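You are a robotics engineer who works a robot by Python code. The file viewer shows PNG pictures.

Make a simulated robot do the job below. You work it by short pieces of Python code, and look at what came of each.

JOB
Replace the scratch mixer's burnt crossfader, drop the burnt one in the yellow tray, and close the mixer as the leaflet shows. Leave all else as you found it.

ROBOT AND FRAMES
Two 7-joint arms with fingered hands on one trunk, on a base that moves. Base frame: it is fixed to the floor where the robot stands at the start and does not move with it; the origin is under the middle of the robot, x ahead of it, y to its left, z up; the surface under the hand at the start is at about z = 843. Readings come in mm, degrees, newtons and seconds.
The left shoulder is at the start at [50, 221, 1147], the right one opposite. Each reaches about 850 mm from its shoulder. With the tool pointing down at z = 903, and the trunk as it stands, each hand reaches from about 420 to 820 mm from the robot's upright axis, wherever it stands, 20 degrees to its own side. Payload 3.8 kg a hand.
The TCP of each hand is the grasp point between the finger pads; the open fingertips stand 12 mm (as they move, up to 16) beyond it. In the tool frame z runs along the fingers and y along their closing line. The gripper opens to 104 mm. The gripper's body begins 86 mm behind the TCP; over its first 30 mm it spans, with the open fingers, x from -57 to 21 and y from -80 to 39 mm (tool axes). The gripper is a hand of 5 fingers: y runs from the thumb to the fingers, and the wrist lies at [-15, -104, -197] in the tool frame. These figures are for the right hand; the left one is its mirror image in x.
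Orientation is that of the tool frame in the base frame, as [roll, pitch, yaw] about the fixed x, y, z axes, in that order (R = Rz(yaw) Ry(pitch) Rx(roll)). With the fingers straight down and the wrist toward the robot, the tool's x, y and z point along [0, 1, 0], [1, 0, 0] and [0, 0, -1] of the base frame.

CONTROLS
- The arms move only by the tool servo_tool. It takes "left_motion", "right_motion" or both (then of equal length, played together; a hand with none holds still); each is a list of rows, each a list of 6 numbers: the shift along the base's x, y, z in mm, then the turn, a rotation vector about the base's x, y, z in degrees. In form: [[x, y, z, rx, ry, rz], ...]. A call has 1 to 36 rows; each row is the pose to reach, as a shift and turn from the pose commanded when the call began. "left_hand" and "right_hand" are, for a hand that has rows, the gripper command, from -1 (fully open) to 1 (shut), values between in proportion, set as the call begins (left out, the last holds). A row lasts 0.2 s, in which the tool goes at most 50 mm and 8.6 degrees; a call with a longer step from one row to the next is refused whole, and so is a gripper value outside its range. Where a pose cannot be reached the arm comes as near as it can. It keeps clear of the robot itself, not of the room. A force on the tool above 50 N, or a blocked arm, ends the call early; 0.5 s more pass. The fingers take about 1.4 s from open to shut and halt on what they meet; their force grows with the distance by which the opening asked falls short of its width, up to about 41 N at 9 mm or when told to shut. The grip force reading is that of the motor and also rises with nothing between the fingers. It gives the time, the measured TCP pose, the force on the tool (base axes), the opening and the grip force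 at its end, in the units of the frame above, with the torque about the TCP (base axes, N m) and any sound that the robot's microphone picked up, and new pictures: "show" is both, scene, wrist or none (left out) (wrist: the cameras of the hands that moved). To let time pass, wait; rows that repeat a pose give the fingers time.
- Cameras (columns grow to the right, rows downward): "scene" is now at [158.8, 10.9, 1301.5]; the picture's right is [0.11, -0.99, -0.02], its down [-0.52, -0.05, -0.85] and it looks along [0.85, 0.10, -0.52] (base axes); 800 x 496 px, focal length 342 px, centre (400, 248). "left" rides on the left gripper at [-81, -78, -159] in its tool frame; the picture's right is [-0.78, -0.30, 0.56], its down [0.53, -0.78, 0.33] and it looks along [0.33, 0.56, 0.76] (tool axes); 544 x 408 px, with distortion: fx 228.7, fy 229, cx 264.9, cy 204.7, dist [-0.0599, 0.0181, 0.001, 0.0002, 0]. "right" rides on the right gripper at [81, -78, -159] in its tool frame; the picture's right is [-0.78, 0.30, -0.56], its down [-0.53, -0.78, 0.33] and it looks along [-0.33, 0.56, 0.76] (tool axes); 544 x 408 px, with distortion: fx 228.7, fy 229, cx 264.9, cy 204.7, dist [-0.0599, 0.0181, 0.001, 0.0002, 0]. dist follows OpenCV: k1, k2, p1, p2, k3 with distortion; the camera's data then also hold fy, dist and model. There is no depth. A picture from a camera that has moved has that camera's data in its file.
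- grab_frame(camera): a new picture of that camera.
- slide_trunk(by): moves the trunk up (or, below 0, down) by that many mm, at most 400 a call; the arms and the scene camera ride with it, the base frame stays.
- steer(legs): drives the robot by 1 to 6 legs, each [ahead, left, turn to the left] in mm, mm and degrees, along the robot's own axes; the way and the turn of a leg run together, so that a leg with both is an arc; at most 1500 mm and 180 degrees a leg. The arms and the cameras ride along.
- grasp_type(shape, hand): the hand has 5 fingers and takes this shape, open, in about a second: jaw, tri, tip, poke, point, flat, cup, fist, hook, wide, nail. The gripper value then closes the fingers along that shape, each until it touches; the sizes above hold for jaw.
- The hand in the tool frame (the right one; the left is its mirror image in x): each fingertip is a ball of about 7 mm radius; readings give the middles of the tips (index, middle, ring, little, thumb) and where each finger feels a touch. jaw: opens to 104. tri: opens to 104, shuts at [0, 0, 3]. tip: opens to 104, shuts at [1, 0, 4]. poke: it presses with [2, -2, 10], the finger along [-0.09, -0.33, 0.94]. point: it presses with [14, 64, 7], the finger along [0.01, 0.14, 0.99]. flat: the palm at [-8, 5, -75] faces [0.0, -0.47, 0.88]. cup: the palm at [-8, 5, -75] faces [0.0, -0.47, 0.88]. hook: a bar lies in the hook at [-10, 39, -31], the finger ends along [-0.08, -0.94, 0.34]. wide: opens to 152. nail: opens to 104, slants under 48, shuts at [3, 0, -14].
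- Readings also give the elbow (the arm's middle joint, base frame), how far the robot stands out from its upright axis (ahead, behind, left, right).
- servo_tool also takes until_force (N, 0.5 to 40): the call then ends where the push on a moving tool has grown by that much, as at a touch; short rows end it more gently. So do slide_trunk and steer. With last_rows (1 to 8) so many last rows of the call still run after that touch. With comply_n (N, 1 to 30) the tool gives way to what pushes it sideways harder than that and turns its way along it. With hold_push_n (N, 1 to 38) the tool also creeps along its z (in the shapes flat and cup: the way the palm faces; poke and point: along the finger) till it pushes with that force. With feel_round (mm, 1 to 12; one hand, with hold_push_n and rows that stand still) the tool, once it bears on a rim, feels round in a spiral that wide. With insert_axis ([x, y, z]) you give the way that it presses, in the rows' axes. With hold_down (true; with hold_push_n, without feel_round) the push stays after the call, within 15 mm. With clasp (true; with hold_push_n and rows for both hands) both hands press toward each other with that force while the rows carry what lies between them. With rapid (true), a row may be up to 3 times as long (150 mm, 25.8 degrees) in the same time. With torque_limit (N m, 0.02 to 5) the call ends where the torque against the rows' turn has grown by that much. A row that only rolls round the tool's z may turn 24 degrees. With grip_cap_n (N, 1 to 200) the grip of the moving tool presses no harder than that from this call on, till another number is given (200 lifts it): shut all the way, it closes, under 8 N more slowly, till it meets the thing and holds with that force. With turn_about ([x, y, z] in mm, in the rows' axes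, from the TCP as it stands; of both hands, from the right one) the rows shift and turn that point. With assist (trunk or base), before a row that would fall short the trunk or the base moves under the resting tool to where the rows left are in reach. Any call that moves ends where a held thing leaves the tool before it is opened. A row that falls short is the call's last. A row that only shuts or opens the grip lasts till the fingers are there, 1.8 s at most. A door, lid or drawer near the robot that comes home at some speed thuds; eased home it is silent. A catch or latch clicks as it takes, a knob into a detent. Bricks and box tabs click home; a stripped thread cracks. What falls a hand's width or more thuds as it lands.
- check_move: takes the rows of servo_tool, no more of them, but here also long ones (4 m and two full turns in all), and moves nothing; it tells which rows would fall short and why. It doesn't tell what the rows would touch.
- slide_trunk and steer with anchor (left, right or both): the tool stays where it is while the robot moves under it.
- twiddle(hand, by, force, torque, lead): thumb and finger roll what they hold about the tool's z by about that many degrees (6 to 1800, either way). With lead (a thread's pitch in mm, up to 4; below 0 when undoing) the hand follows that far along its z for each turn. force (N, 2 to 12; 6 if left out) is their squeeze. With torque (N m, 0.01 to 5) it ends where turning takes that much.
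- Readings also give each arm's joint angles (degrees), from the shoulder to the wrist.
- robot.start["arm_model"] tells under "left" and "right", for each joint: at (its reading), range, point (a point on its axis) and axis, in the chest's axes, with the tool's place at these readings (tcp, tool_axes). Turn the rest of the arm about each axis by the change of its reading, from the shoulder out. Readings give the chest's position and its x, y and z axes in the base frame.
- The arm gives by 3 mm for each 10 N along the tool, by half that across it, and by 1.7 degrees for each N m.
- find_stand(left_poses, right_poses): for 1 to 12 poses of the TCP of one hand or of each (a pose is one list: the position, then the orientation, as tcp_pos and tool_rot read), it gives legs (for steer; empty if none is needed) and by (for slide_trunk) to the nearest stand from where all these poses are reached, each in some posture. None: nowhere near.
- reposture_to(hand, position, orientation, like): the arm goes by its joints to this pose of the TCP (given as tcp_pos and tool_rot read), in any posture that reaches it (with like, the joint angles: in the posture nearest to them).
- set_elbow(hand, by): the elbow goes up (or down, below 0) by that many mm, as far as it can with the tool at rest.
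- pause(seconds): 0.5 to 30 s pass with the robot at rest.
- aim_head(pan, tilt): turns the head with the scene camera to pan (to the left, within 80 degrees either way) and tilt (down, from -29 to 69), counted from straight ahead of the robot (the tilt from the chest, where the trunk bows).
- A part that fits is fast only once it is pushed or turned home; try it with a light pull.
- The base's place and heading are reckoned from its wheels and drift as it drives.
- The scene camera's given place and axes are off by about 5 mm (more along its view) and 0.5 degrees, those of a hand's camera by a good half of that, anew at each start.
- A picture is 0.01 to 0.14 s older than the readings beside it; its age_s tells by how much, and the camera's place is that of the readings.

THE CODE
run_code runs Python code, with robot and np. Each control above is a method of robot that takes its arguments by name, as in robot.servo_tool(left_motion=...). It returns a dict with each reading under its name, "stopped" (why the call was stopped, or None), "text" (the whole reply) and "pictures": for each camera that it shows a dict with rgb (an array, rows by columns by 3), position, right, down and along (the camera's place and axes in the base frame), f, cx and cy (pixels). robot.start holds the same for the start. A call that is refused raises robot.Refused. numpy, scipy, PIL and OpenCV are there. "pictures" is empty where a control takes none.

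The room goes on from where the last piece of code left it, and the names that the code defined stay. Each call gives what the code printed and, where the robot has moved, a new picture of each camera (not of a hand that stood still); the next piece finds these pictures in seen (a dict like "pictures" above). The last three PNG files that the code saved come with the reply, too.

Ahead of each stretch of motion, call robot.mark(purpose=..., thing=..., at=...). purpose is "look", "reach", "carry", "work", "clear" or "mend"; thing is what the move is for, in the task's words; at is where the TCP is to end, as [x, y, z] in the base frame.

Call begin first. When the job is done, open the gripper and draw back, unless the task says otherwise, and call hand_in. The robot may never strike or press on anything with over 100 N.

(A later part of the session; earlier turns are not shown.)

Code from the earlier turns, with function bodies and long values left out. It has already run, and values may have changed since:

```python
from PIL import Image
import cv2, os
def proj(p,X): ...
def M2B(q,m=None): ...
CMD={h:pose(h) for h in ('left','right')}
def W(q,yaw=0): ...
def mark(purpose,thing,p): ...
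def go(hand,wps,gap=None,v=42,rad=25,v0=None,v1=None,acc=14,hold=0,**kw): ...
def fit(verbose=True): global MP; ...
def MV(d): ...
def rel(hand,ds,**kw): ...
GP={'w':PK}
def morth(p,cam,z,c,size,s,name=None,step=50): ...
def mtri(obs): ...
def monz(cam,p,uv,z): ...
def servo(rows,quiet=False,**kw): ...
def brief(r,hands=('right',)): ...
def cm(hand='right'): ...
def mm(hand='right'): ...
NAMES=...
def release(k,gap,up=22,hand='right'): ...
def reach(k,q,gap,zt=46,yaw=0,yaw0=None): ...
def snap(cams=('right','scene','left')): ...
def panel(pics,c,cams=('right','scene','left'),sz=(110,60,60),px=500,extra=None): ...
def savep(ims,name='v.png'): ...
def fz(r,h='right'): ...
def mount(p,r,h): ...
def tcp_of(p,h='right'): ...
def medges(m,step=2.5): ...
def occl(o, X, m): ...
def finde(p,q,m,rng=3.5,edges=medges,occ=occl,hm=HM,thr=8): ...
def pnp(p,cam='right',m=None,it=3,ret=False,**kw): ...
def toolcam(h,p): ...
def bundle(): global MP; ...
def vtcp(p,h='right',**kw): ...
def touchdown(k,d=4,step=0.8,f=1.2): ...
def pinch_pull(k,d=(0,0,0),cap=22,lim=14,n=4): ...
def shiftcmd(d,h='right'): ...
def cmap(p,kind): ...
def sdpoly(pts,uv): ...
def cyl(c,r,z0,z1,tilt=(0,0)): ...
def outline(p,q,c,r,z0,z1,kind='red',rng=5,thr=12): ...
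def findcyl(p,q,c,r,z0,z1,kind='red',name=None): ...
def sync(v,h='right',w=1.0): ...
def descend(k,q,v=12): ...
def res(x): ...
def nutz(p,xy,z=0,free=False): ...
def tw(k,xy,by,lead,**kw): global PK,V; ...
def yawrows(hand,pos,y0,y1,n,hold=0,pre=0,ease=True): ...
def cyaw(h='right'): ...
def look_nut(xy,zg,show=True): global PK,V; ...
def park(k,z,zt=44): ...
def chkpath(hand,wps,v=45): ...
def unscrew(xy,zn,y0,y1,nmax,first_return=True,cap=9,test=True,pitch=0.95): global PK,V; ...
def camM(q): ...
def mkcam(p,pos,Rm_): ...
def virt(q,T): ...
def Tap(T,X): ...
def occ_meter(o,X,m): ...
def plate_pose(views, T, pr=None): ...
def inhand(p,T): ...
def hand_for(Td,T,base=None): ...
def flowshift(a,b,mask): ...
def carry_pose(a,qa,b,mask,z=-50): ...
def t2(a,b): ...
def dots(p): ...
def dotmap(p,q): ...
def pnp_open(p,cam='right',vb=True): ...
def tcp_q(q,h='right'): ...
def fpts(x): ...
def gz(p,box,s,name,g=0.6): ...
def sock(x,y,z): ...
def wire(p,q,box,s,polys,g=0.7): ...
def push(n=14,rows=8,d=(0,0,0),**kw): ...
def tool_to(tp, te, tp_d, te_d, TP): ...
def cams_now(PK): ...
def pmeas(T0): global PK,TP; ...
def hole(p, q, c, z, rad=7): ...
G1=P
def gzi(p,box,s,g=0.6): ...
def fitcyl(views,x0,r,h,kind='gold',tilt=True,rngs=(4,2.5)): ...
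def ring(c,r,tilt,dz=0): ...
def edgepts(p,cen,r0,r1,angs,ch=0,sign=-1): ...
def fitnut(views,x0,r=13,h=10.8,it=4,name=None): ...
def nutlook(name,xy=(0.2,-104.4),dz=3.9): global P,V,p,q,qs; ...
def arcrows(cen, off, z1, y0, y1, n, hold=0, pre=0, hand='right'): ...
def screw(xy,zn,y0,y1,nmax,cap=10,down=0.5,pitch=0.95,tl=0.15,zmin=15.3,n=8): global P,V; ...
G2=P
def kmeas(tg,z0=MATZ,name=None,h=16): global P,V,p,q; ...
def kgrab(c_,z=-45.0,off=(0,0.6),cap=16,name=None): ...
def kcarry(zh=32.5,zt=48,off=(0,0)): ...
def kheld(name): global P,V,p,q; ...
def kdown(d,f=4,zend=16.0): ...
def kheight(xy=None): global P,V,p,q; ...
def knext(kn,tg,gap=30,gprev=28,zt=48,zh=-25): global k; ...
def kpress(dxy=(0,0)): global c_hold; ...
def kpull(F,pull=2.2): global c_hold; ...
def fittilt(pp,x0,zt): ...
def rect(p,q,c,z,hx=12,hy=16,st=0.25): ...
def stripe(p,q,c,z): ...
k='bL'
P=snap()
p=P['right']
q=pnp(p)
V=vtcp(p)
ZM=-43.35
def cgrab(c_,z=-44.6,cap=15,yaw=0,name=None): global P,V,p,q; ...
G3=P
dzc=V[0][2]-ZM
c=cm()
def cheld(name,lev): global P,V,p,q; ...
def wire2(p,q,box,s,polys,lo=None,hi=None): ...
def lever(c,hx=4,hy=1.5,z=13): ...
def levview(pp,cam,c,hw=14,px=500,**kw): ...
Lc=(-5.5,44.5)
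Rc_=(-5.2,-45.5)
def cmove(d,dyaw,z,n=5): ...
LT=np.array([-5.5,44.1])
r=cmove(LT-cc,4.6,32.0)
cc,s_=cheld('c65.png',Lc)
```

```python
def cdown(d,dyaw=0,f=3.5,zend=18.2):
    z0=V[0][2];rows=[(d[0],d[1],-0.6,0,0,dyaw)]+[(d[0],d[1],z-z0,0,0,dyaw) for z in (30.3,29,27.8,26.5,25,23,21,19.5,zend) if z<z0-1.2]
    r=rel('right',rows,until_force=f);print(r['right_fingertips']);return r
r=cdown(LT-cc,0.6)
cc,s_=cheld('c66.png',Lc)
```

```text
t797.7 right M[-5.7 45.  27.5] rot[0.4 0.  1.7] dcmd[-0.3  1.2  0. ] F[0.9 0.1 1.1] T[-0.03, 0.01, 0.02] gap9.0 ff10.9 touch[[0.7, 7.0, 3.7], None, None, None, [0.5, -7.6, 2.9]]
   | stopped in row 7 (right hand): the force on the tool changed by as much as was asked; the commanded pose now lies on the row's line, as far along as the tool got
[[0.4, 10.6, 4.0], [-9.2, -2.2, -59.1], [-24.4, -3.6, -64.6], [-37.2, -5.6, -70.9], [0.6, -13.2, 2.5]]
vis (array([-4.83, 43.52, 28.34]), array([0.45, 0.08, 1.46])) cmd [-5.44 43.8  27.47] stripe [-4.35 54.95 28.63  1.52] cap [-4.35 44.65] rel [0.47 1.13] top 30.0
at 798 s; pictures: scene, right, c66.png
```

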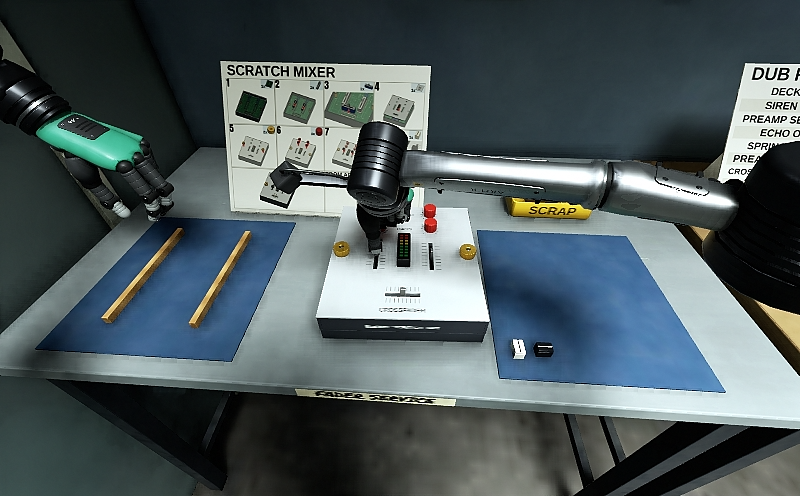

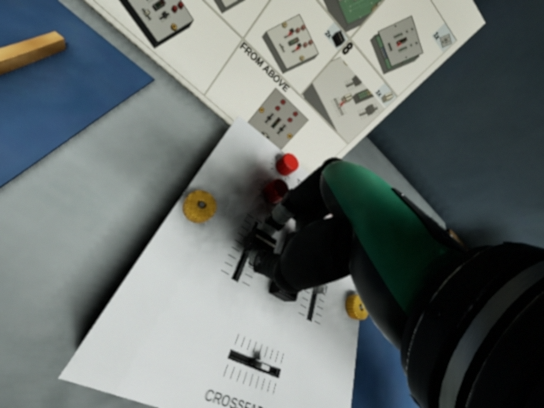

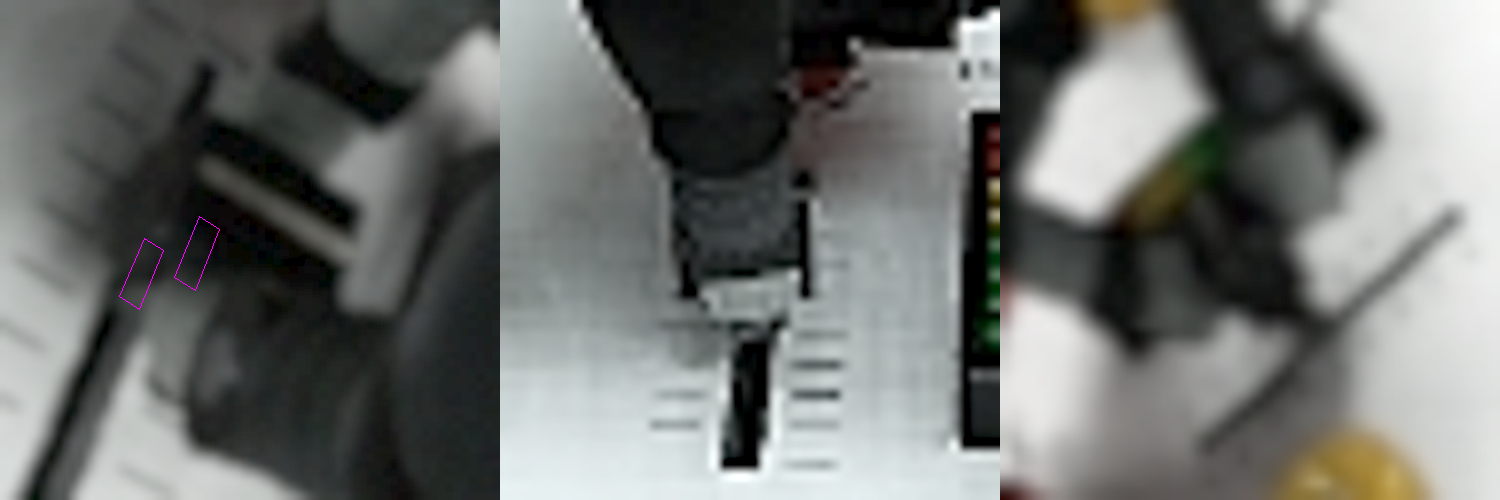

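```python
def capbox(c,zt,hx=7,hy=11,h=16):
    B_=lambda z:np.array([[c[0]+a,c[1]+b,z] for a,b in((-hx,-hy),(hx,-hy),(hx,hy),(-hx,hy))]);return [B_(zt-h),B_(zt)]
def capview(Ps,c,zt,lev,hx=7,hy=11,levk={}):
    row=[]
    for cam,hw in (('right',24),('scene',14),('left',14)):
        pp=Ps[cam];qq=pnp(pp,cam);uv=proj(qq,M2B((c[0],c[1],zt-10)))[0].round().astype(int)
        row.append(wire2(pp,qq,(uv[0]-hw,uv[1]-hw,uv[0]+hw,uv[1]+hw),504/2/hw,capbox(c,zt,hx,hy)+lever(lev,**levk),lo=0,hi=150 if cam!='scene' else 220)[:500,:500])
    return np.hstack(row)
savep([capview(P,cc,30,Lc),capview(GP['bL'],(-5.95,44.7),19,(-5.5,45))],'c67.png')
```

```text
at 798 s; pictures: c67.png
```

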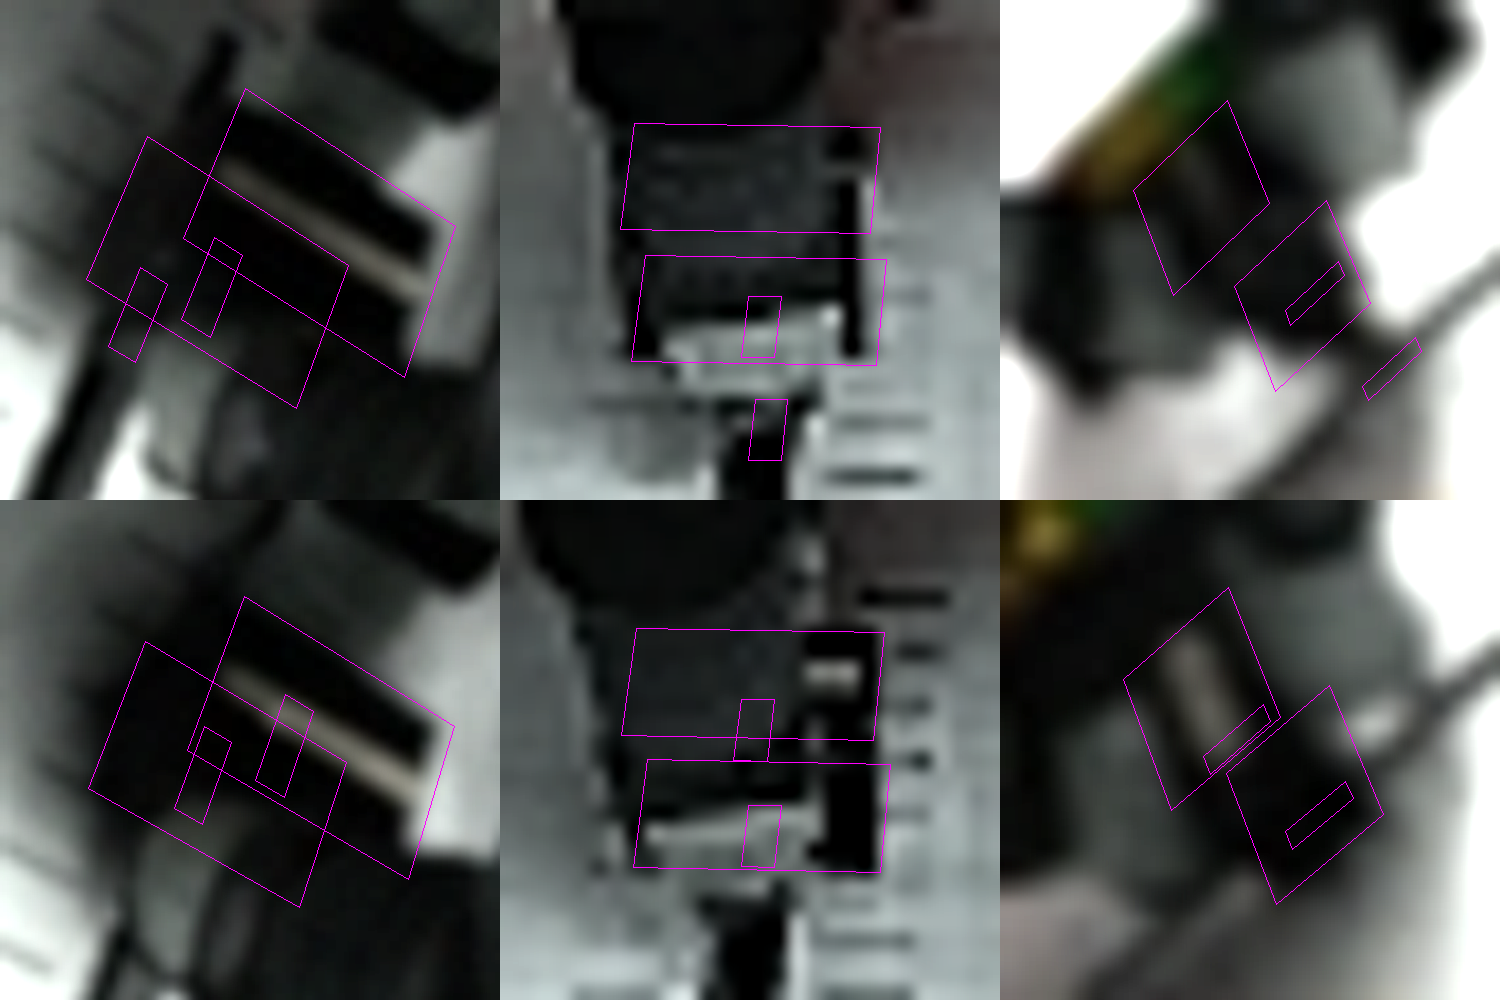

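```python
d=(-1.1,-0.9)
rows=[(d[0]*.6,d[1]*.6,1.2,0,0,-0.6),(d[0],d[1],0.8,0,0,-0.9)]+[(d[0],d[1],-z,0,0,-0.9) for z in (0.3,1.5,3,5,7,8.7,10)]
r=rel('right',rows,until_force=3.5);print(r['right_fingertips'])
cc,s_=cheld('c68.png',Lc)
```

```text
t799.8 right M[-5.7 43.4 18.5] rot[0.3 0.1 1.2] dcmd[0.9 0.5 1. ] F[ 1.6 -0.6  0.6] T[-0.01, -0.01, -0.03] gap8.3 ff10.6 touch[[1.1, 7.2, 3.5], None, None, None, [1.3, -8.0, 3.1]]
[[0.4, 10.6, 4.0], [-9.2, -2.2, -59.1], [-24.4, -3.6, -64.6], [-37.2, -5.6, -70.9], [0.6, -13.2, 2.5]]
vis (array([-5.78, 42.1 , 18.41]), array([0.42, 0.07, 0.96])) cmd [-6.54 42.9  17.47] stripe [-6.   54.42 29.52 -1.03] cap [-6.   44.12] rel [-0.22  2.02] top 20.0
at 800 s; pictures: scene, right, c68.png
```

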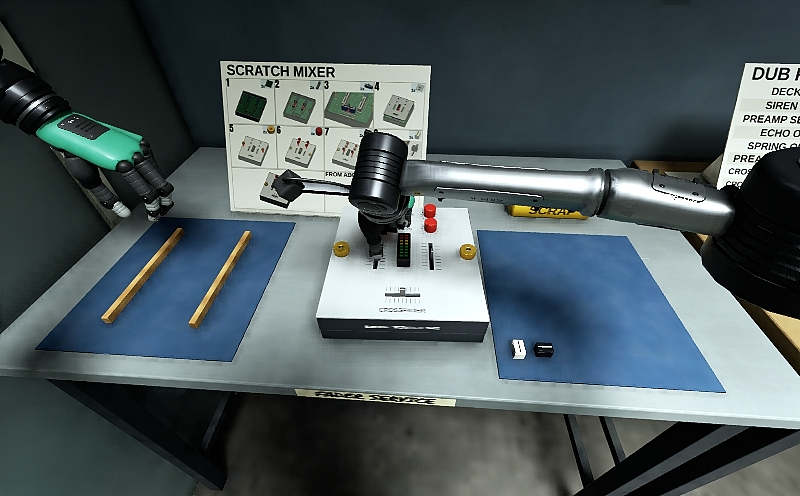

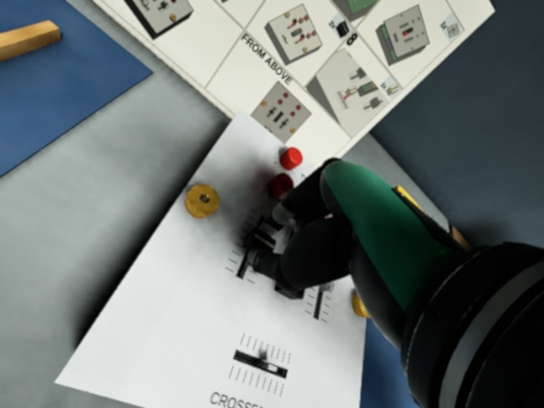

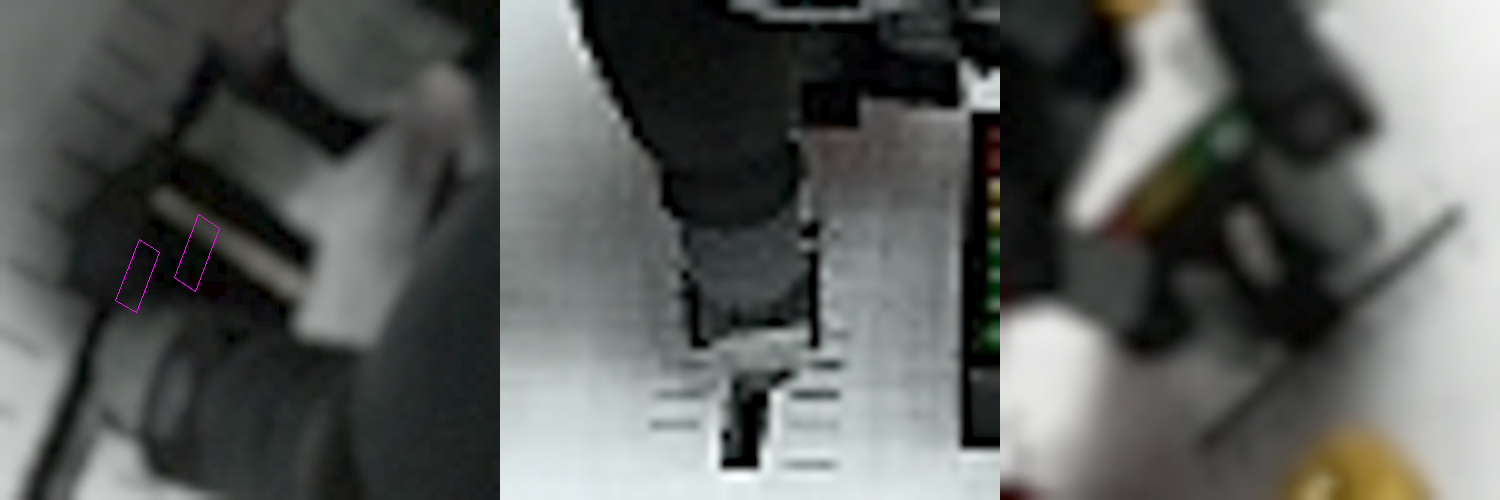

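```python
mark("work",NAMES[k],M2B((-5.5,44,17)))
r=rel('right',[(0.3,0,-0.5)]+[(0.6,0,-z) for z in (1.5,2.6,3.6,4.6,5.5,6.3)],until_force=8,right_hand=1,grip_cap_n=14);print(r['right_fingertips'])
P=snap();p=P['right'];q=pnp(p);V=vtcp(p);print(V,stripe(p,q,(-5.8,44),19))
```

```text
t801.7 right M[-6.  44.1 14.1] rot[ 0.4 -0.4  1.2] dcmd[-0.   1.2  2.9] F[3.9 0.1 6.5] T[0.0, -0.04, 0.03] gap8.7 ff14.6 touch[[1.3, 6.9, 4.2], None, None, None, [0.7, -7.0, 2.4]]
[[0.4, 10.6, 4.0], [-9.2, -2.2, -59.1], [-24.4, -3.6, -64.6], [-37.2, -5.6, -70.9], [0.8, -12.2, 2.1]]
(array([-5.41, 41.92, 14.71]), array([ 0.52, -0.29,  0.95])) [-5.33 54.18 31.07 -1.37]
at 802 s; pictures: scene, right
```

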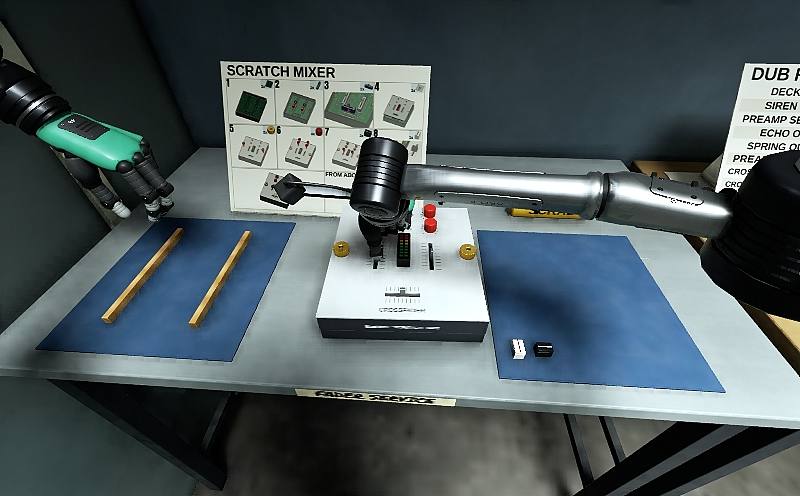

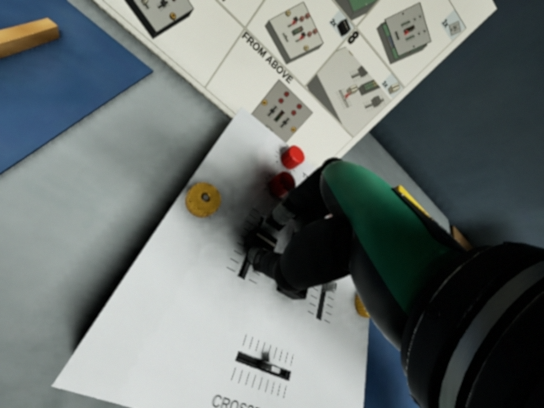

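```python
r=rel('right',[(0,0,z) for z in (2,4,5.5,6.3,6.3,6.3)]);print(r['right_fingertips'])
P=snap();p=P['right'];q=pnp(p);V=vtcp(p);print(V,stripe(p,q,(-5.8,44),19))
```

```text
t803.0 right M[-5.7 42.1 18.2] rot[0.3 0.  1.1] dcmd[ 0.2 -0.8  0.7] Fm[2.  0.5 0. ] T[-0.05, -0.07, -0.03] gap9.7 ff13.8 touch[[1.2, 7.8, 3.8], None, None, None, [0.3, -7.8, 1.3]]
[[0.4, 10.6, 4.0], [-9.2, -2.2, -59.1], [-24.4, -3.6, -64.6], [-37.2, -5.6, -70.9], [0.4, -13.1, 3.2]]
(array([-5.86, 41.52, 17.49]), array([ 0.38, -0.03,  0.97])) [-5.39 52.85 28.41 -1.08]
at 803 s; pictures: scene
```

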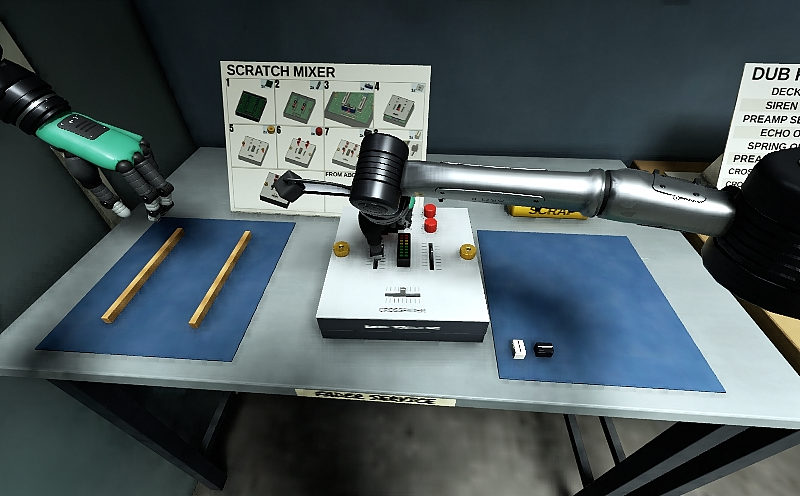

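```python
r=rel('right',[(0.4,0.5,-z) for z in (1.5,3,4.5,6,7.5,9,10.2,11.4)],until_force=15,right_hand=1,grip_cap_n=17);print(r['right_fingertips'])
P=snap();p=P['right'];q=pnp(p);V=vtcp(p);print(V,cm(),stripe(p,q,(-5.8,44),19))
savep([capview(P,(-5.4,44),19,Lc)],'c69.png')
```

```text
t805.1 right M[-3.8 42.3 13.2] rot[ 0.7 -0.5  0.6] dcmd[ 1.7 -1.1  7.1] F[ 2.8 -2.3 13. ] T[-0.05, -0.02, -0.06] gap9.0 ff16.8 touch[[2.8, 5.2, 3.3], None, None, None, [1.0, -7.7, 2.8]]
[[3.4, 10.1, 4.6], [-8.4, -2.6, -59.6], [-24.4, -3.6, -64.6], [-37.4, -6.6, -71.0], [0.6, -13.1, 3.7]]
(array([-3.97, 41.63, 13.47]), array([ 0.56, -0.6 ,  0.41])) [-5.54 43.4   6.07] [-5.13 54.09 31.5   0.67]
at 805 s; pictures: scene, right, c69.png
```

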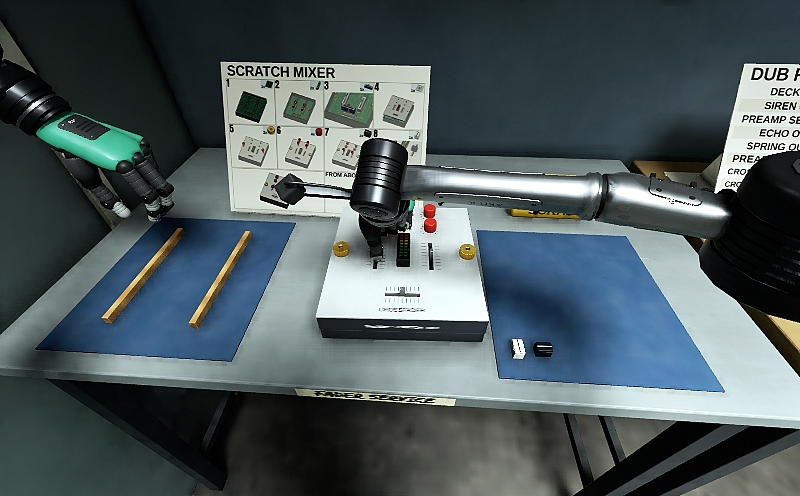

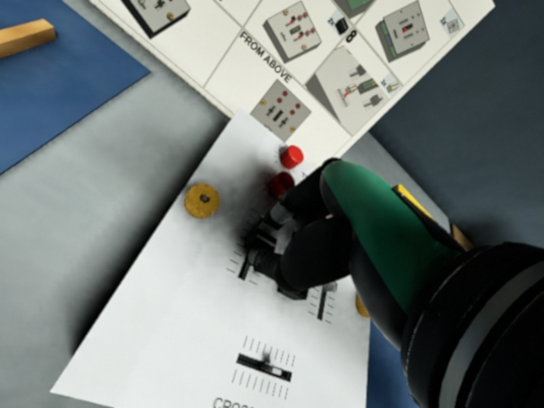

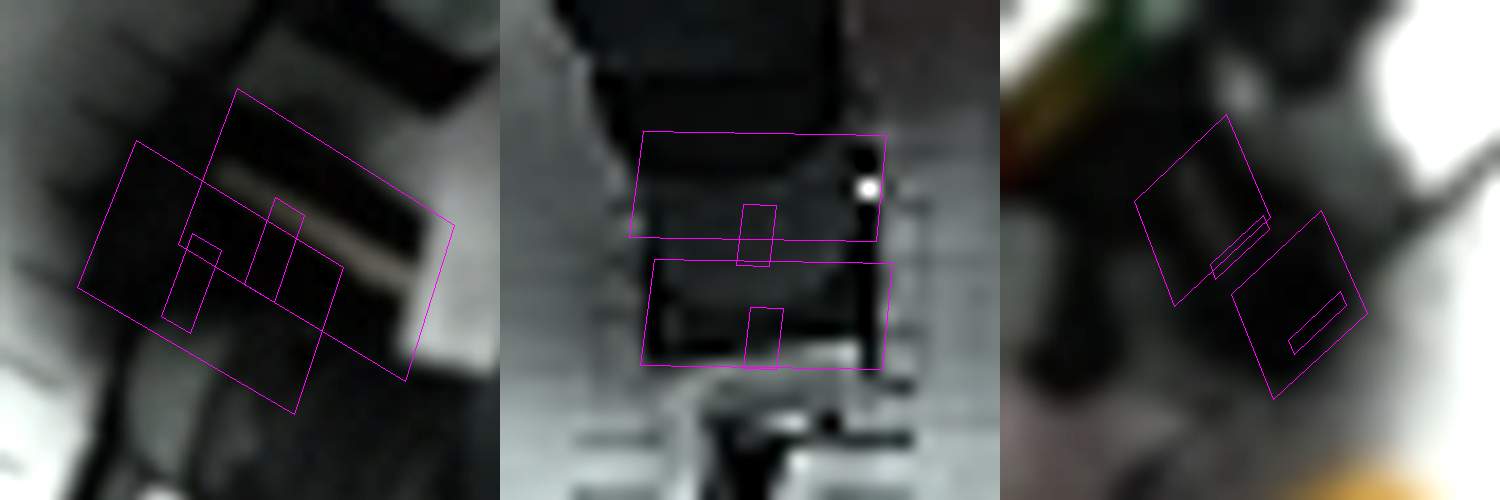

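```python
def cleave(F,gap,up=16):
    u=max(0,0.56*F-1.2);mark("clear",NAMES[k],CMD['right'][0]+[0,0,u+up])
    r=rel('right',[(0,0,u*.5),(0,0,u)]);r=release(k,gap,up=up);return r
r=cleave(13,24);sync(mm()-[0,1.2,0])
k='bR';tg=np.array([-140.4,-204.5]);mark("reach",NAMES[k],M2B((*tg,-43)));c=cm()
r=go('right',[W((c[0]-2,c[1]-2,50)),W((tg[0]+4,tg[1]+4,40),-0.5),W((tg[0],tg[1],-24),-1)],gap=26,v=46,rad=26,v0=12,v1=3,acc=11,hold=1)
P=snap();p=P['right'];q=pnp(p);V=vtcp(p);print(V,cm());s_=stripe(p,q,tg,ZM);print(s_)
savep([panel(P,(*tg,-45),extra={'':V[0]}),np.hstack([wire2(P[cam],pnp(P[cam],cam),(lambda uv:(uv[0]-14,uv[1]-14,uv[0]+14,uv[1]+14))(proj(pnp(P[cam],cam),M2B((-5.4,44,10)))[0].round().astype(int)),18,capbox((-5.4,44.3),19),lo=0,hi=230)[:500,:500] for cam in ('scene','scene','left')])],'c70.png')
```

```text
t805.9 right M[-5.1 44.6 14.2] rot[ 0.6 -0.2  0.7] dcmd[0.4 1.2 2. ] F[ 4.1 -0.7  4.4] T[-0.06, -0.04, 0.0] gap8.7 ff17.2 touch[[2.4, 6.6, 4.8], None, None, None, [1.5, -8.2, 2.9]]
t808.9 right M[-5.8 44.8 26.2] rot[ 0.6 -0.2  0.7] dcmd[-0.2  1.4 -2. ] F[ 0.  -0.6  0.4] T[0.02, 0.0, 0.0] gap24.7 ff0.1 touch
t811.6 right M[-142.5 -205.7  -23.1] rot[ 0.6 -0.3 -0.2] dcmd[-2.1 -1.2  0.9] F[0.5 0.2 0.6] T[-0.03, -0.03, 0.01] gap26.4 ff0.0 touch
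(array([-142.11, -206.53,  -21.23]), array([ 0.53, -0.15, -0.59])) [-140.4 -204.5  -24. ]
[-140.86 -194.56 -214.91   -0.46]
at 812 s; pictures: scene, right, c70.png
```

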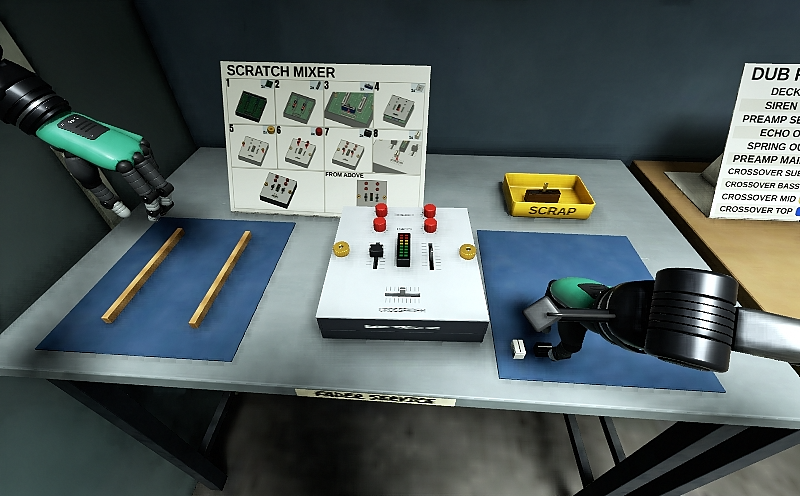

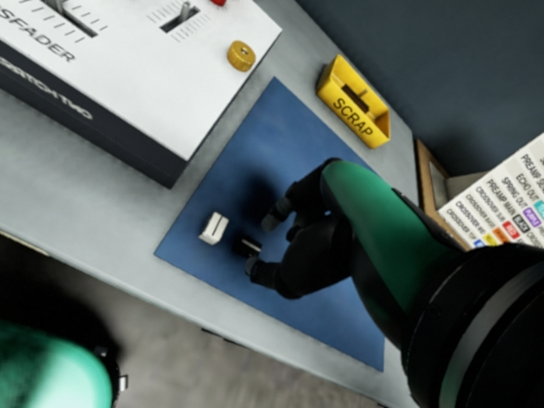

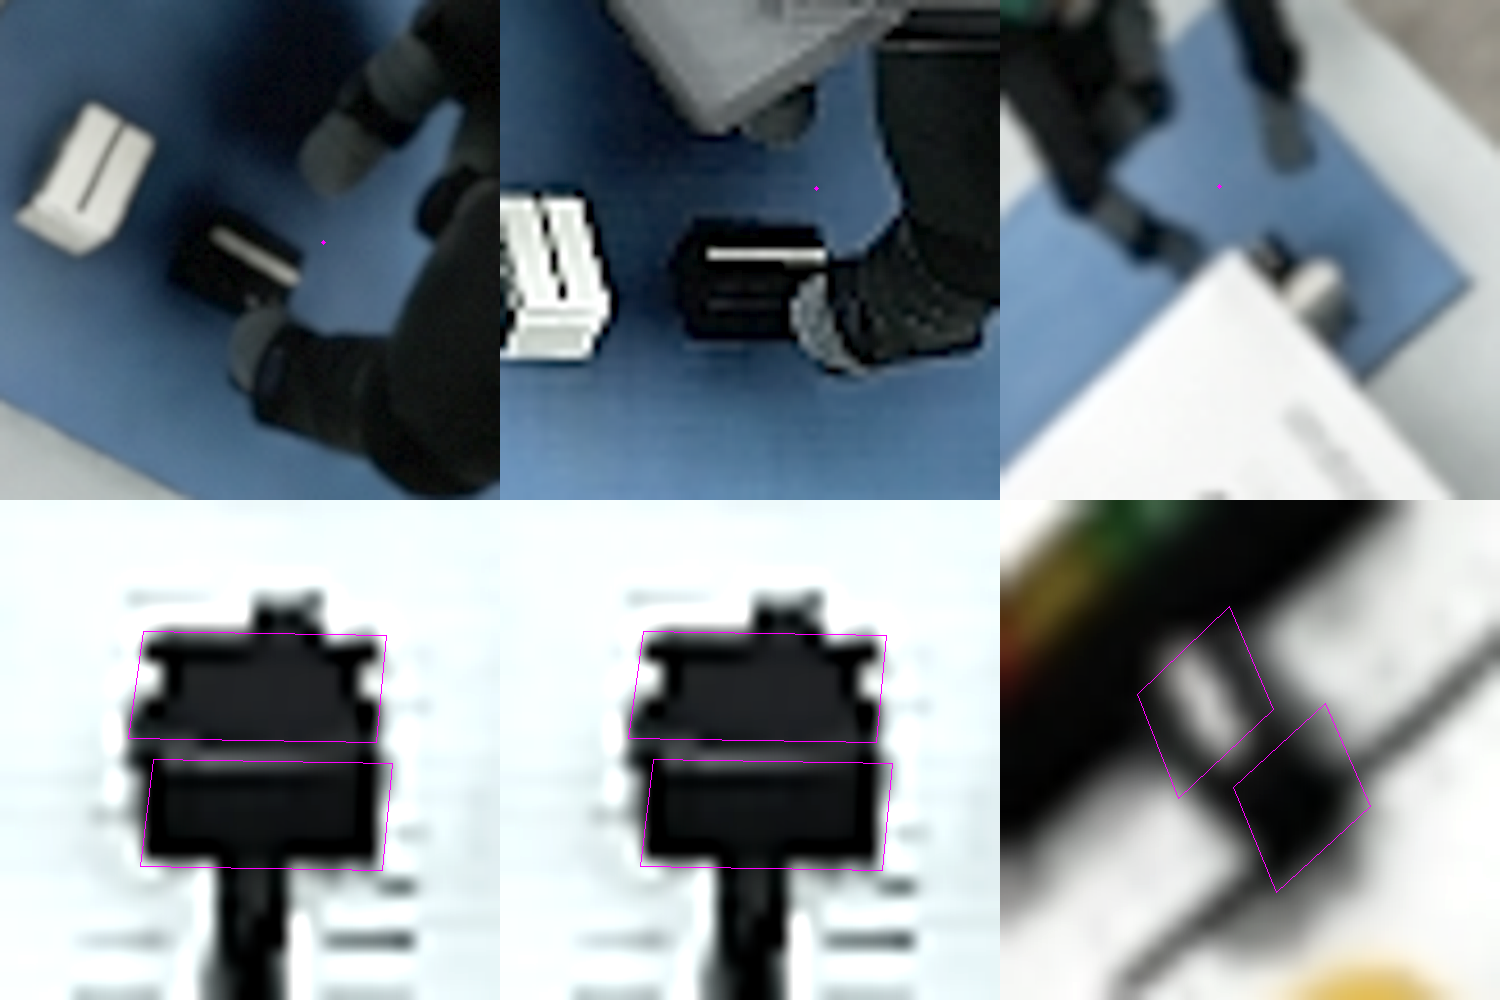

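```python
r=cgrab((s_[0]+0.3,(s_[1]+s_[2])/2),z=-44.3,cap=11,yaw=-0.7)
s_=stripe(p,q,V[0],ZM);print(s_,s_[0]-V[0][0],s_[1]-10.3-V[0][1]);G4=P;dzc=V[0][2]-ZM
if r is not None and 6<r['right_finger_gap']<15:
    RT_=np.array([-5.1,-45.7]);off=np.array([s_[0]-V[0][0],s_[1]-10.3-V[0][1]])
    mark("carry",NAMES[k],M2B((*RT_,18)));sync(V[0],w=0.6);c=cm()
    r=go('right',[W((c[0],c[1]+2,44),-0.7),W((RT_[0]-off[0]-3,RT_[1]-off[1]-3,48),0),W((*(RT_-off),33),0)],v=44,rad=24,v0=7,v1=3,acc=11,hold=1);print(r['right_fingertips'])
    cc,s_=cheld('c71.png',Rc_)
```

```text
t813.0 right M[-138.9 -202.   -44.6] rot[ 0.6 -0.2 -0.2] dcmd[ 1.7  2.8 -0.3] F[0.4 0.6 0. ] T[0.02, 0.0, 0.01] gap26.4 ff0.1 touch
t814.7 right M[-139.  -202.1  -44.5] rot[ 0.6 -0.2 -0.2] dcmd[ 1.5  2.6 -0.2] Fm[ 0.1 -0.2  0.2] T[0.0, 0.02, 0.0] gap11.3 ff11.1 touch[[2.3, 7.4, 3.9], None, None, None, [0.3, -5.6, 2.7]]
[[2.4, 12.0, 3.9], [-8.6, -4.2, -53.8], [-24.8, -7.6, -62.5], [-35.9, -6.9, -68.0], [0.3, -12.0, 2.0]]
(array([-138.65, -202.26,  -44.82]), array([ 0.63, -0.1 , -0.57])) [-140.56 -204.74  -44.3 ]
[-136.87 -195.13 -214.95    1.27] 1.7783076930961386 -3.1664247791233606
t817.3 right M[ -5.8 -40.6  32.8] rot[ 0.3 -0.1  0.7] dcmd[ 1.1  1.9 -0.2] F[0.4 0.2 0. ] T[0.04, 0.0, -0.01] gap11.4 ff11.1 touch[[2.1, 8.1, 3.6], None, None, None, [0.5, -5.2, 2.5]]
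[[2.4, 12.0, 3.9], [-8.6, -3.7, -57.3], [-24.8, -5.4, -65.5], [-37.1, -5.5, -69.3], [0.9, -12.0, 2.6]]
vis (array([ -5.53, -42.83,  32.42]), array([0.45, 0.02, 0.56])) cmd [ -6.88 -42.53  33.  ] stripe [ -3.68 -35.62 -61.62   0.45] cap [ -3.68 -45.92] rel [ 1.85 -3.09] top 33.9
at 817 s; pictures: scene, right, c71.png
```

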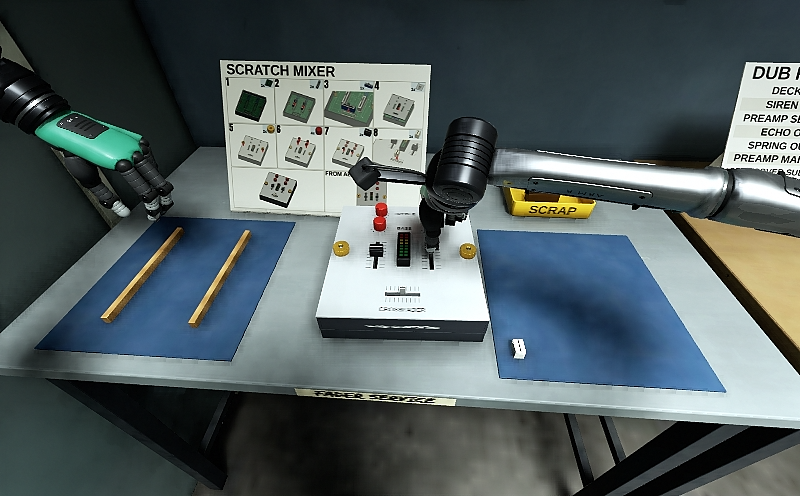

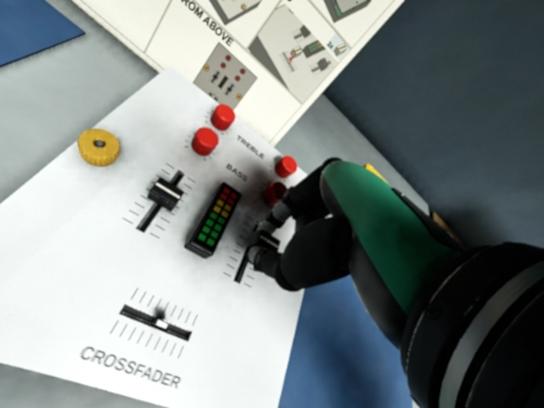

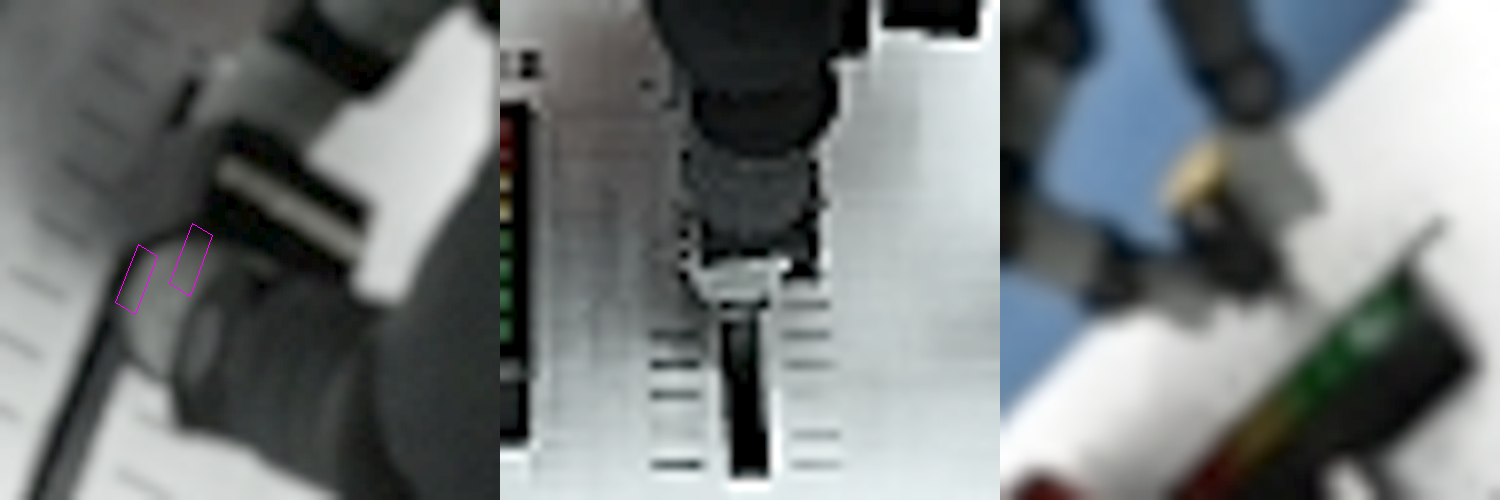

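```python
print('left cap now',stripe(p,q,(-5.4,44),19),' before',stripe(GP['bR']['right'],pnp(GP['bR']['right']),(-5.4,45),19))
r=cdown((-1.6,0.1),-0.4)
cc,s_=cheld('c72.png',Rc_)
```

```text
left cap now [-5.11 54.31 34.44  0.36]  before [-5.14 54.84 35.12 -0.07]
t819.5 right M[ -7.6 -41.2  27.5] rot[ 0.4 -0.1  0.3] dcmd[0.9 1.2 0. ] F[ 0.1 -0.4  2. ] T[0.03, -0.02, 0.01] gap14.2 ff10.6 touch[[1.4, 7.6, 2.9], None, None, None, [1.9, -6.8, 2.4]]
   | stopped in row 8 (right hand): the force on the tool changed by as much as was asked; the commanded pose now lies on the row's line, as far along as the tool got
[[1.2, 12.0, 2.6], [-8.6, -3.7, -57.3], [-24.8, -5.4, -65.5], [-37.1, -5.5, -69.3], [1.5, -13.0, 1.6]]
code150:15: RuntimeWarning: invalid value encountered in scalar divide
  j=np.argmax(np.where(m,dd,-1e9));lo=max(0,j-5);w=np.clip(dd[lo:j+6]-0.5*dd[j],0,None);return (w@y2[lo:j+6])/w.sum()
vis (array([ -8.  , -42.39,  27.39]), array([ 0.42, -0.11,  0.06])) cmd [ -8.48 -42.43  27.47] stripe [ -7.29 -34.68 -60.64  -4.22] cap [ -7.29 -44.98] rel [ 0.71 -2.59] top 28.9
at 819 s; pictures: scene, right, c72.png
```

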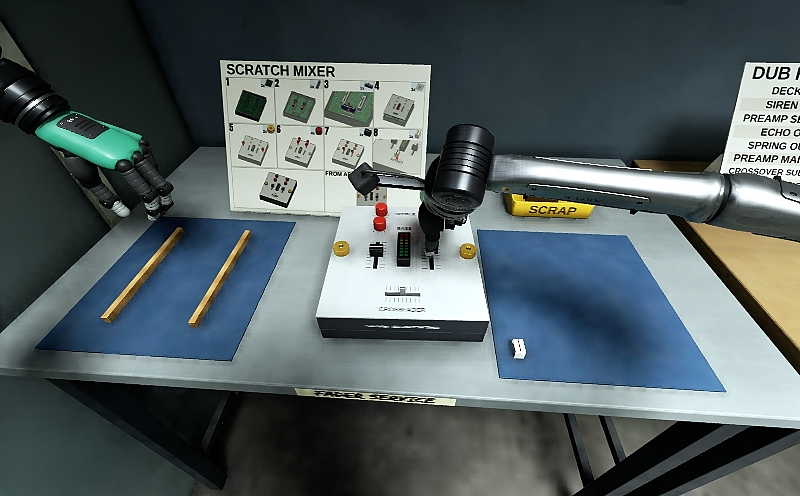

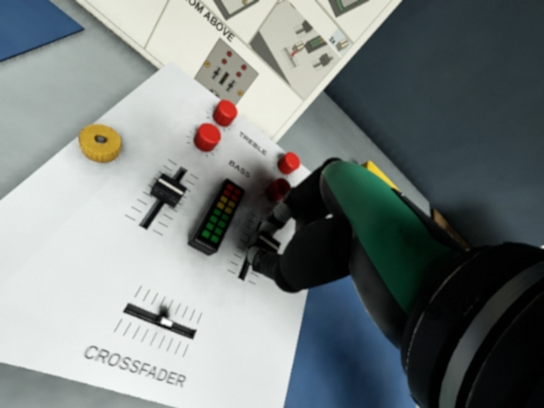

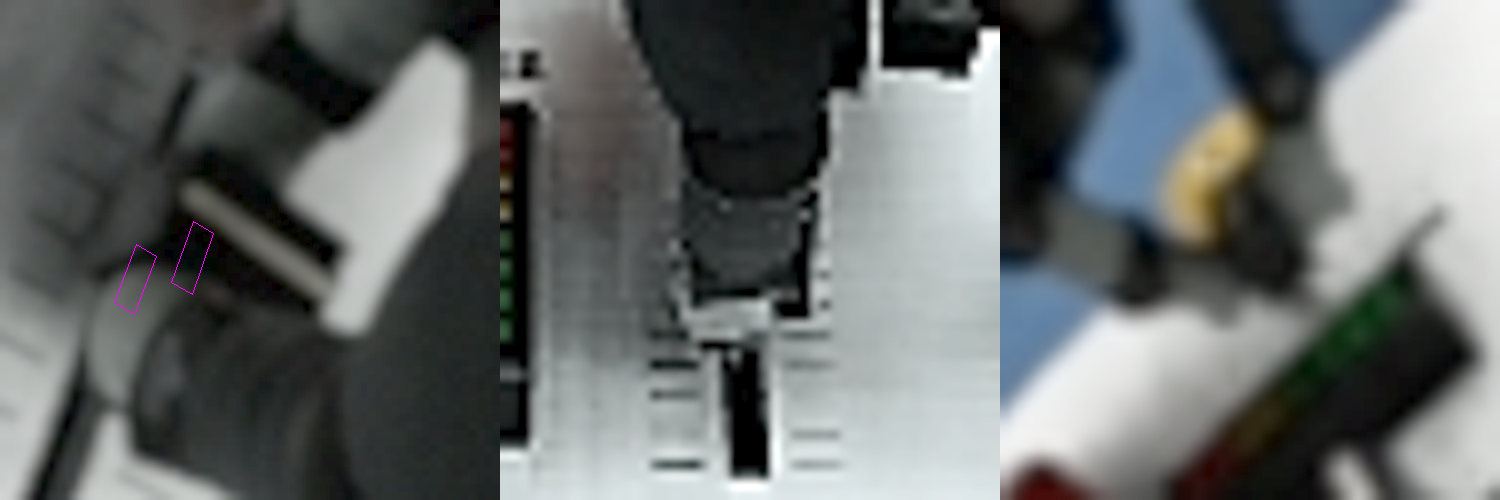

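```python
savep([capview(P,cc,29.3,Rc_),capview(GP['bR'],(-5.13,-45),19,(-5.1,-45))],'c73.png')
box=(236,216,294,268);savep([np.hstack([gzi(x['right'],box,9,0.5) for x in (GP['bR'],G4,P)])],'c74.png')
```

```text
at 819 s; pictures: c73.png, c74.png
```

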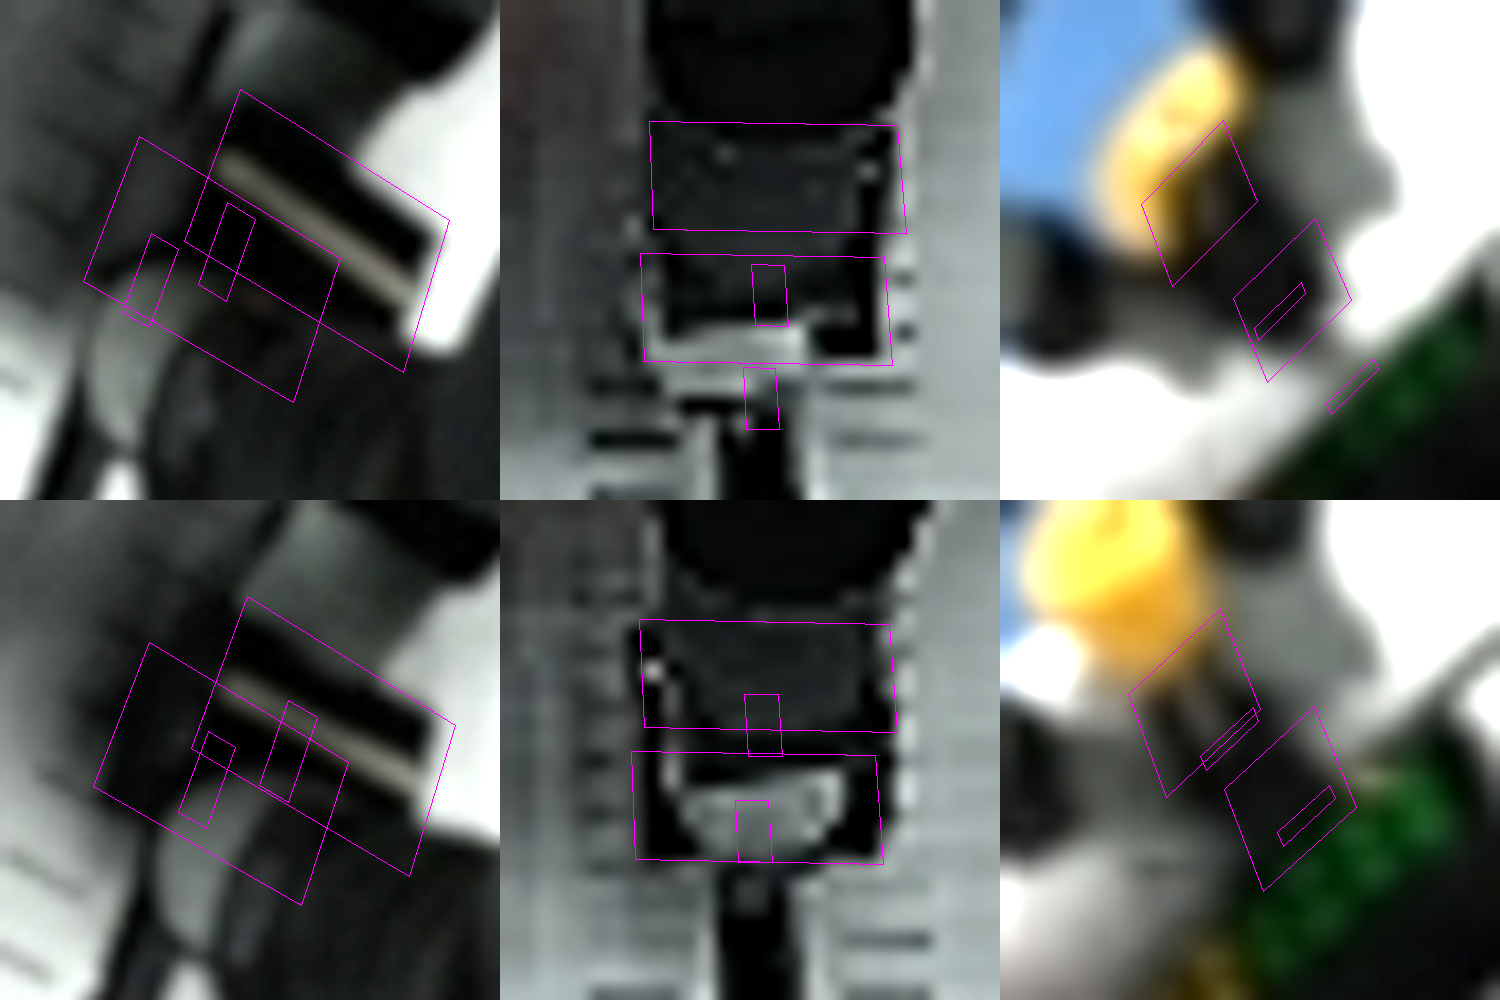

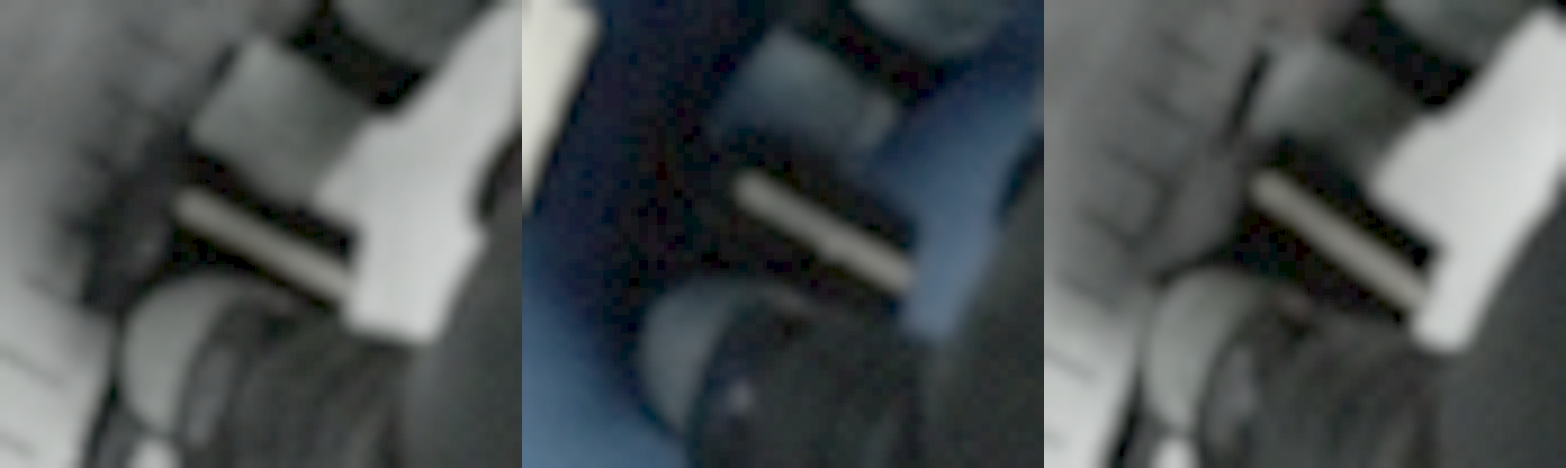

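```python
d=(1.9,-0.7)
r=rel('right',[(d[0]*.3,d[1]*.3,1.6,0,0,1.2),(d[0]*.8,d[1]*.8,2.2,0,0,2.8),(d[0],d[1],2.0,0,0,3.5)]);print(r['right_fingertips'])
cc,s_=cheld('c75.png',Rc_)
```

```text
t820.4 right M[ -6.4 -39.8  28.7] rot[0.5 0.1 3.6] dcmd[ 0.1  3.3 -0.8] F[ 0.5 -0.6  0.9] T[-0.02, 0.0, 0.0] gap14.0 ff11.0 touch[[0.5, 6.5, 3.0], None, None, None, [0.7, -7.0, 1.7]]
[[1.1, 11.3, 3.2], [-8.6, -3.7, -57.3], [-24.8, -5.4, -65.5], [-37.1, -5.5, -69.3], [-0.5, -12.3, 1.4]]
vis (array([ -6.84, -42.3 ,  28.75]), array([0.65, 0.04, 3.52])) cmd [ -6.58 -43.13  29.47] stripe [ -4.94 -36.19 -61.72   5.61] cap [ -4.94 -46.49] rel [ 1.9  -4.19] top 30.2
at 820 s; pictures: scene, right, c75.png
```

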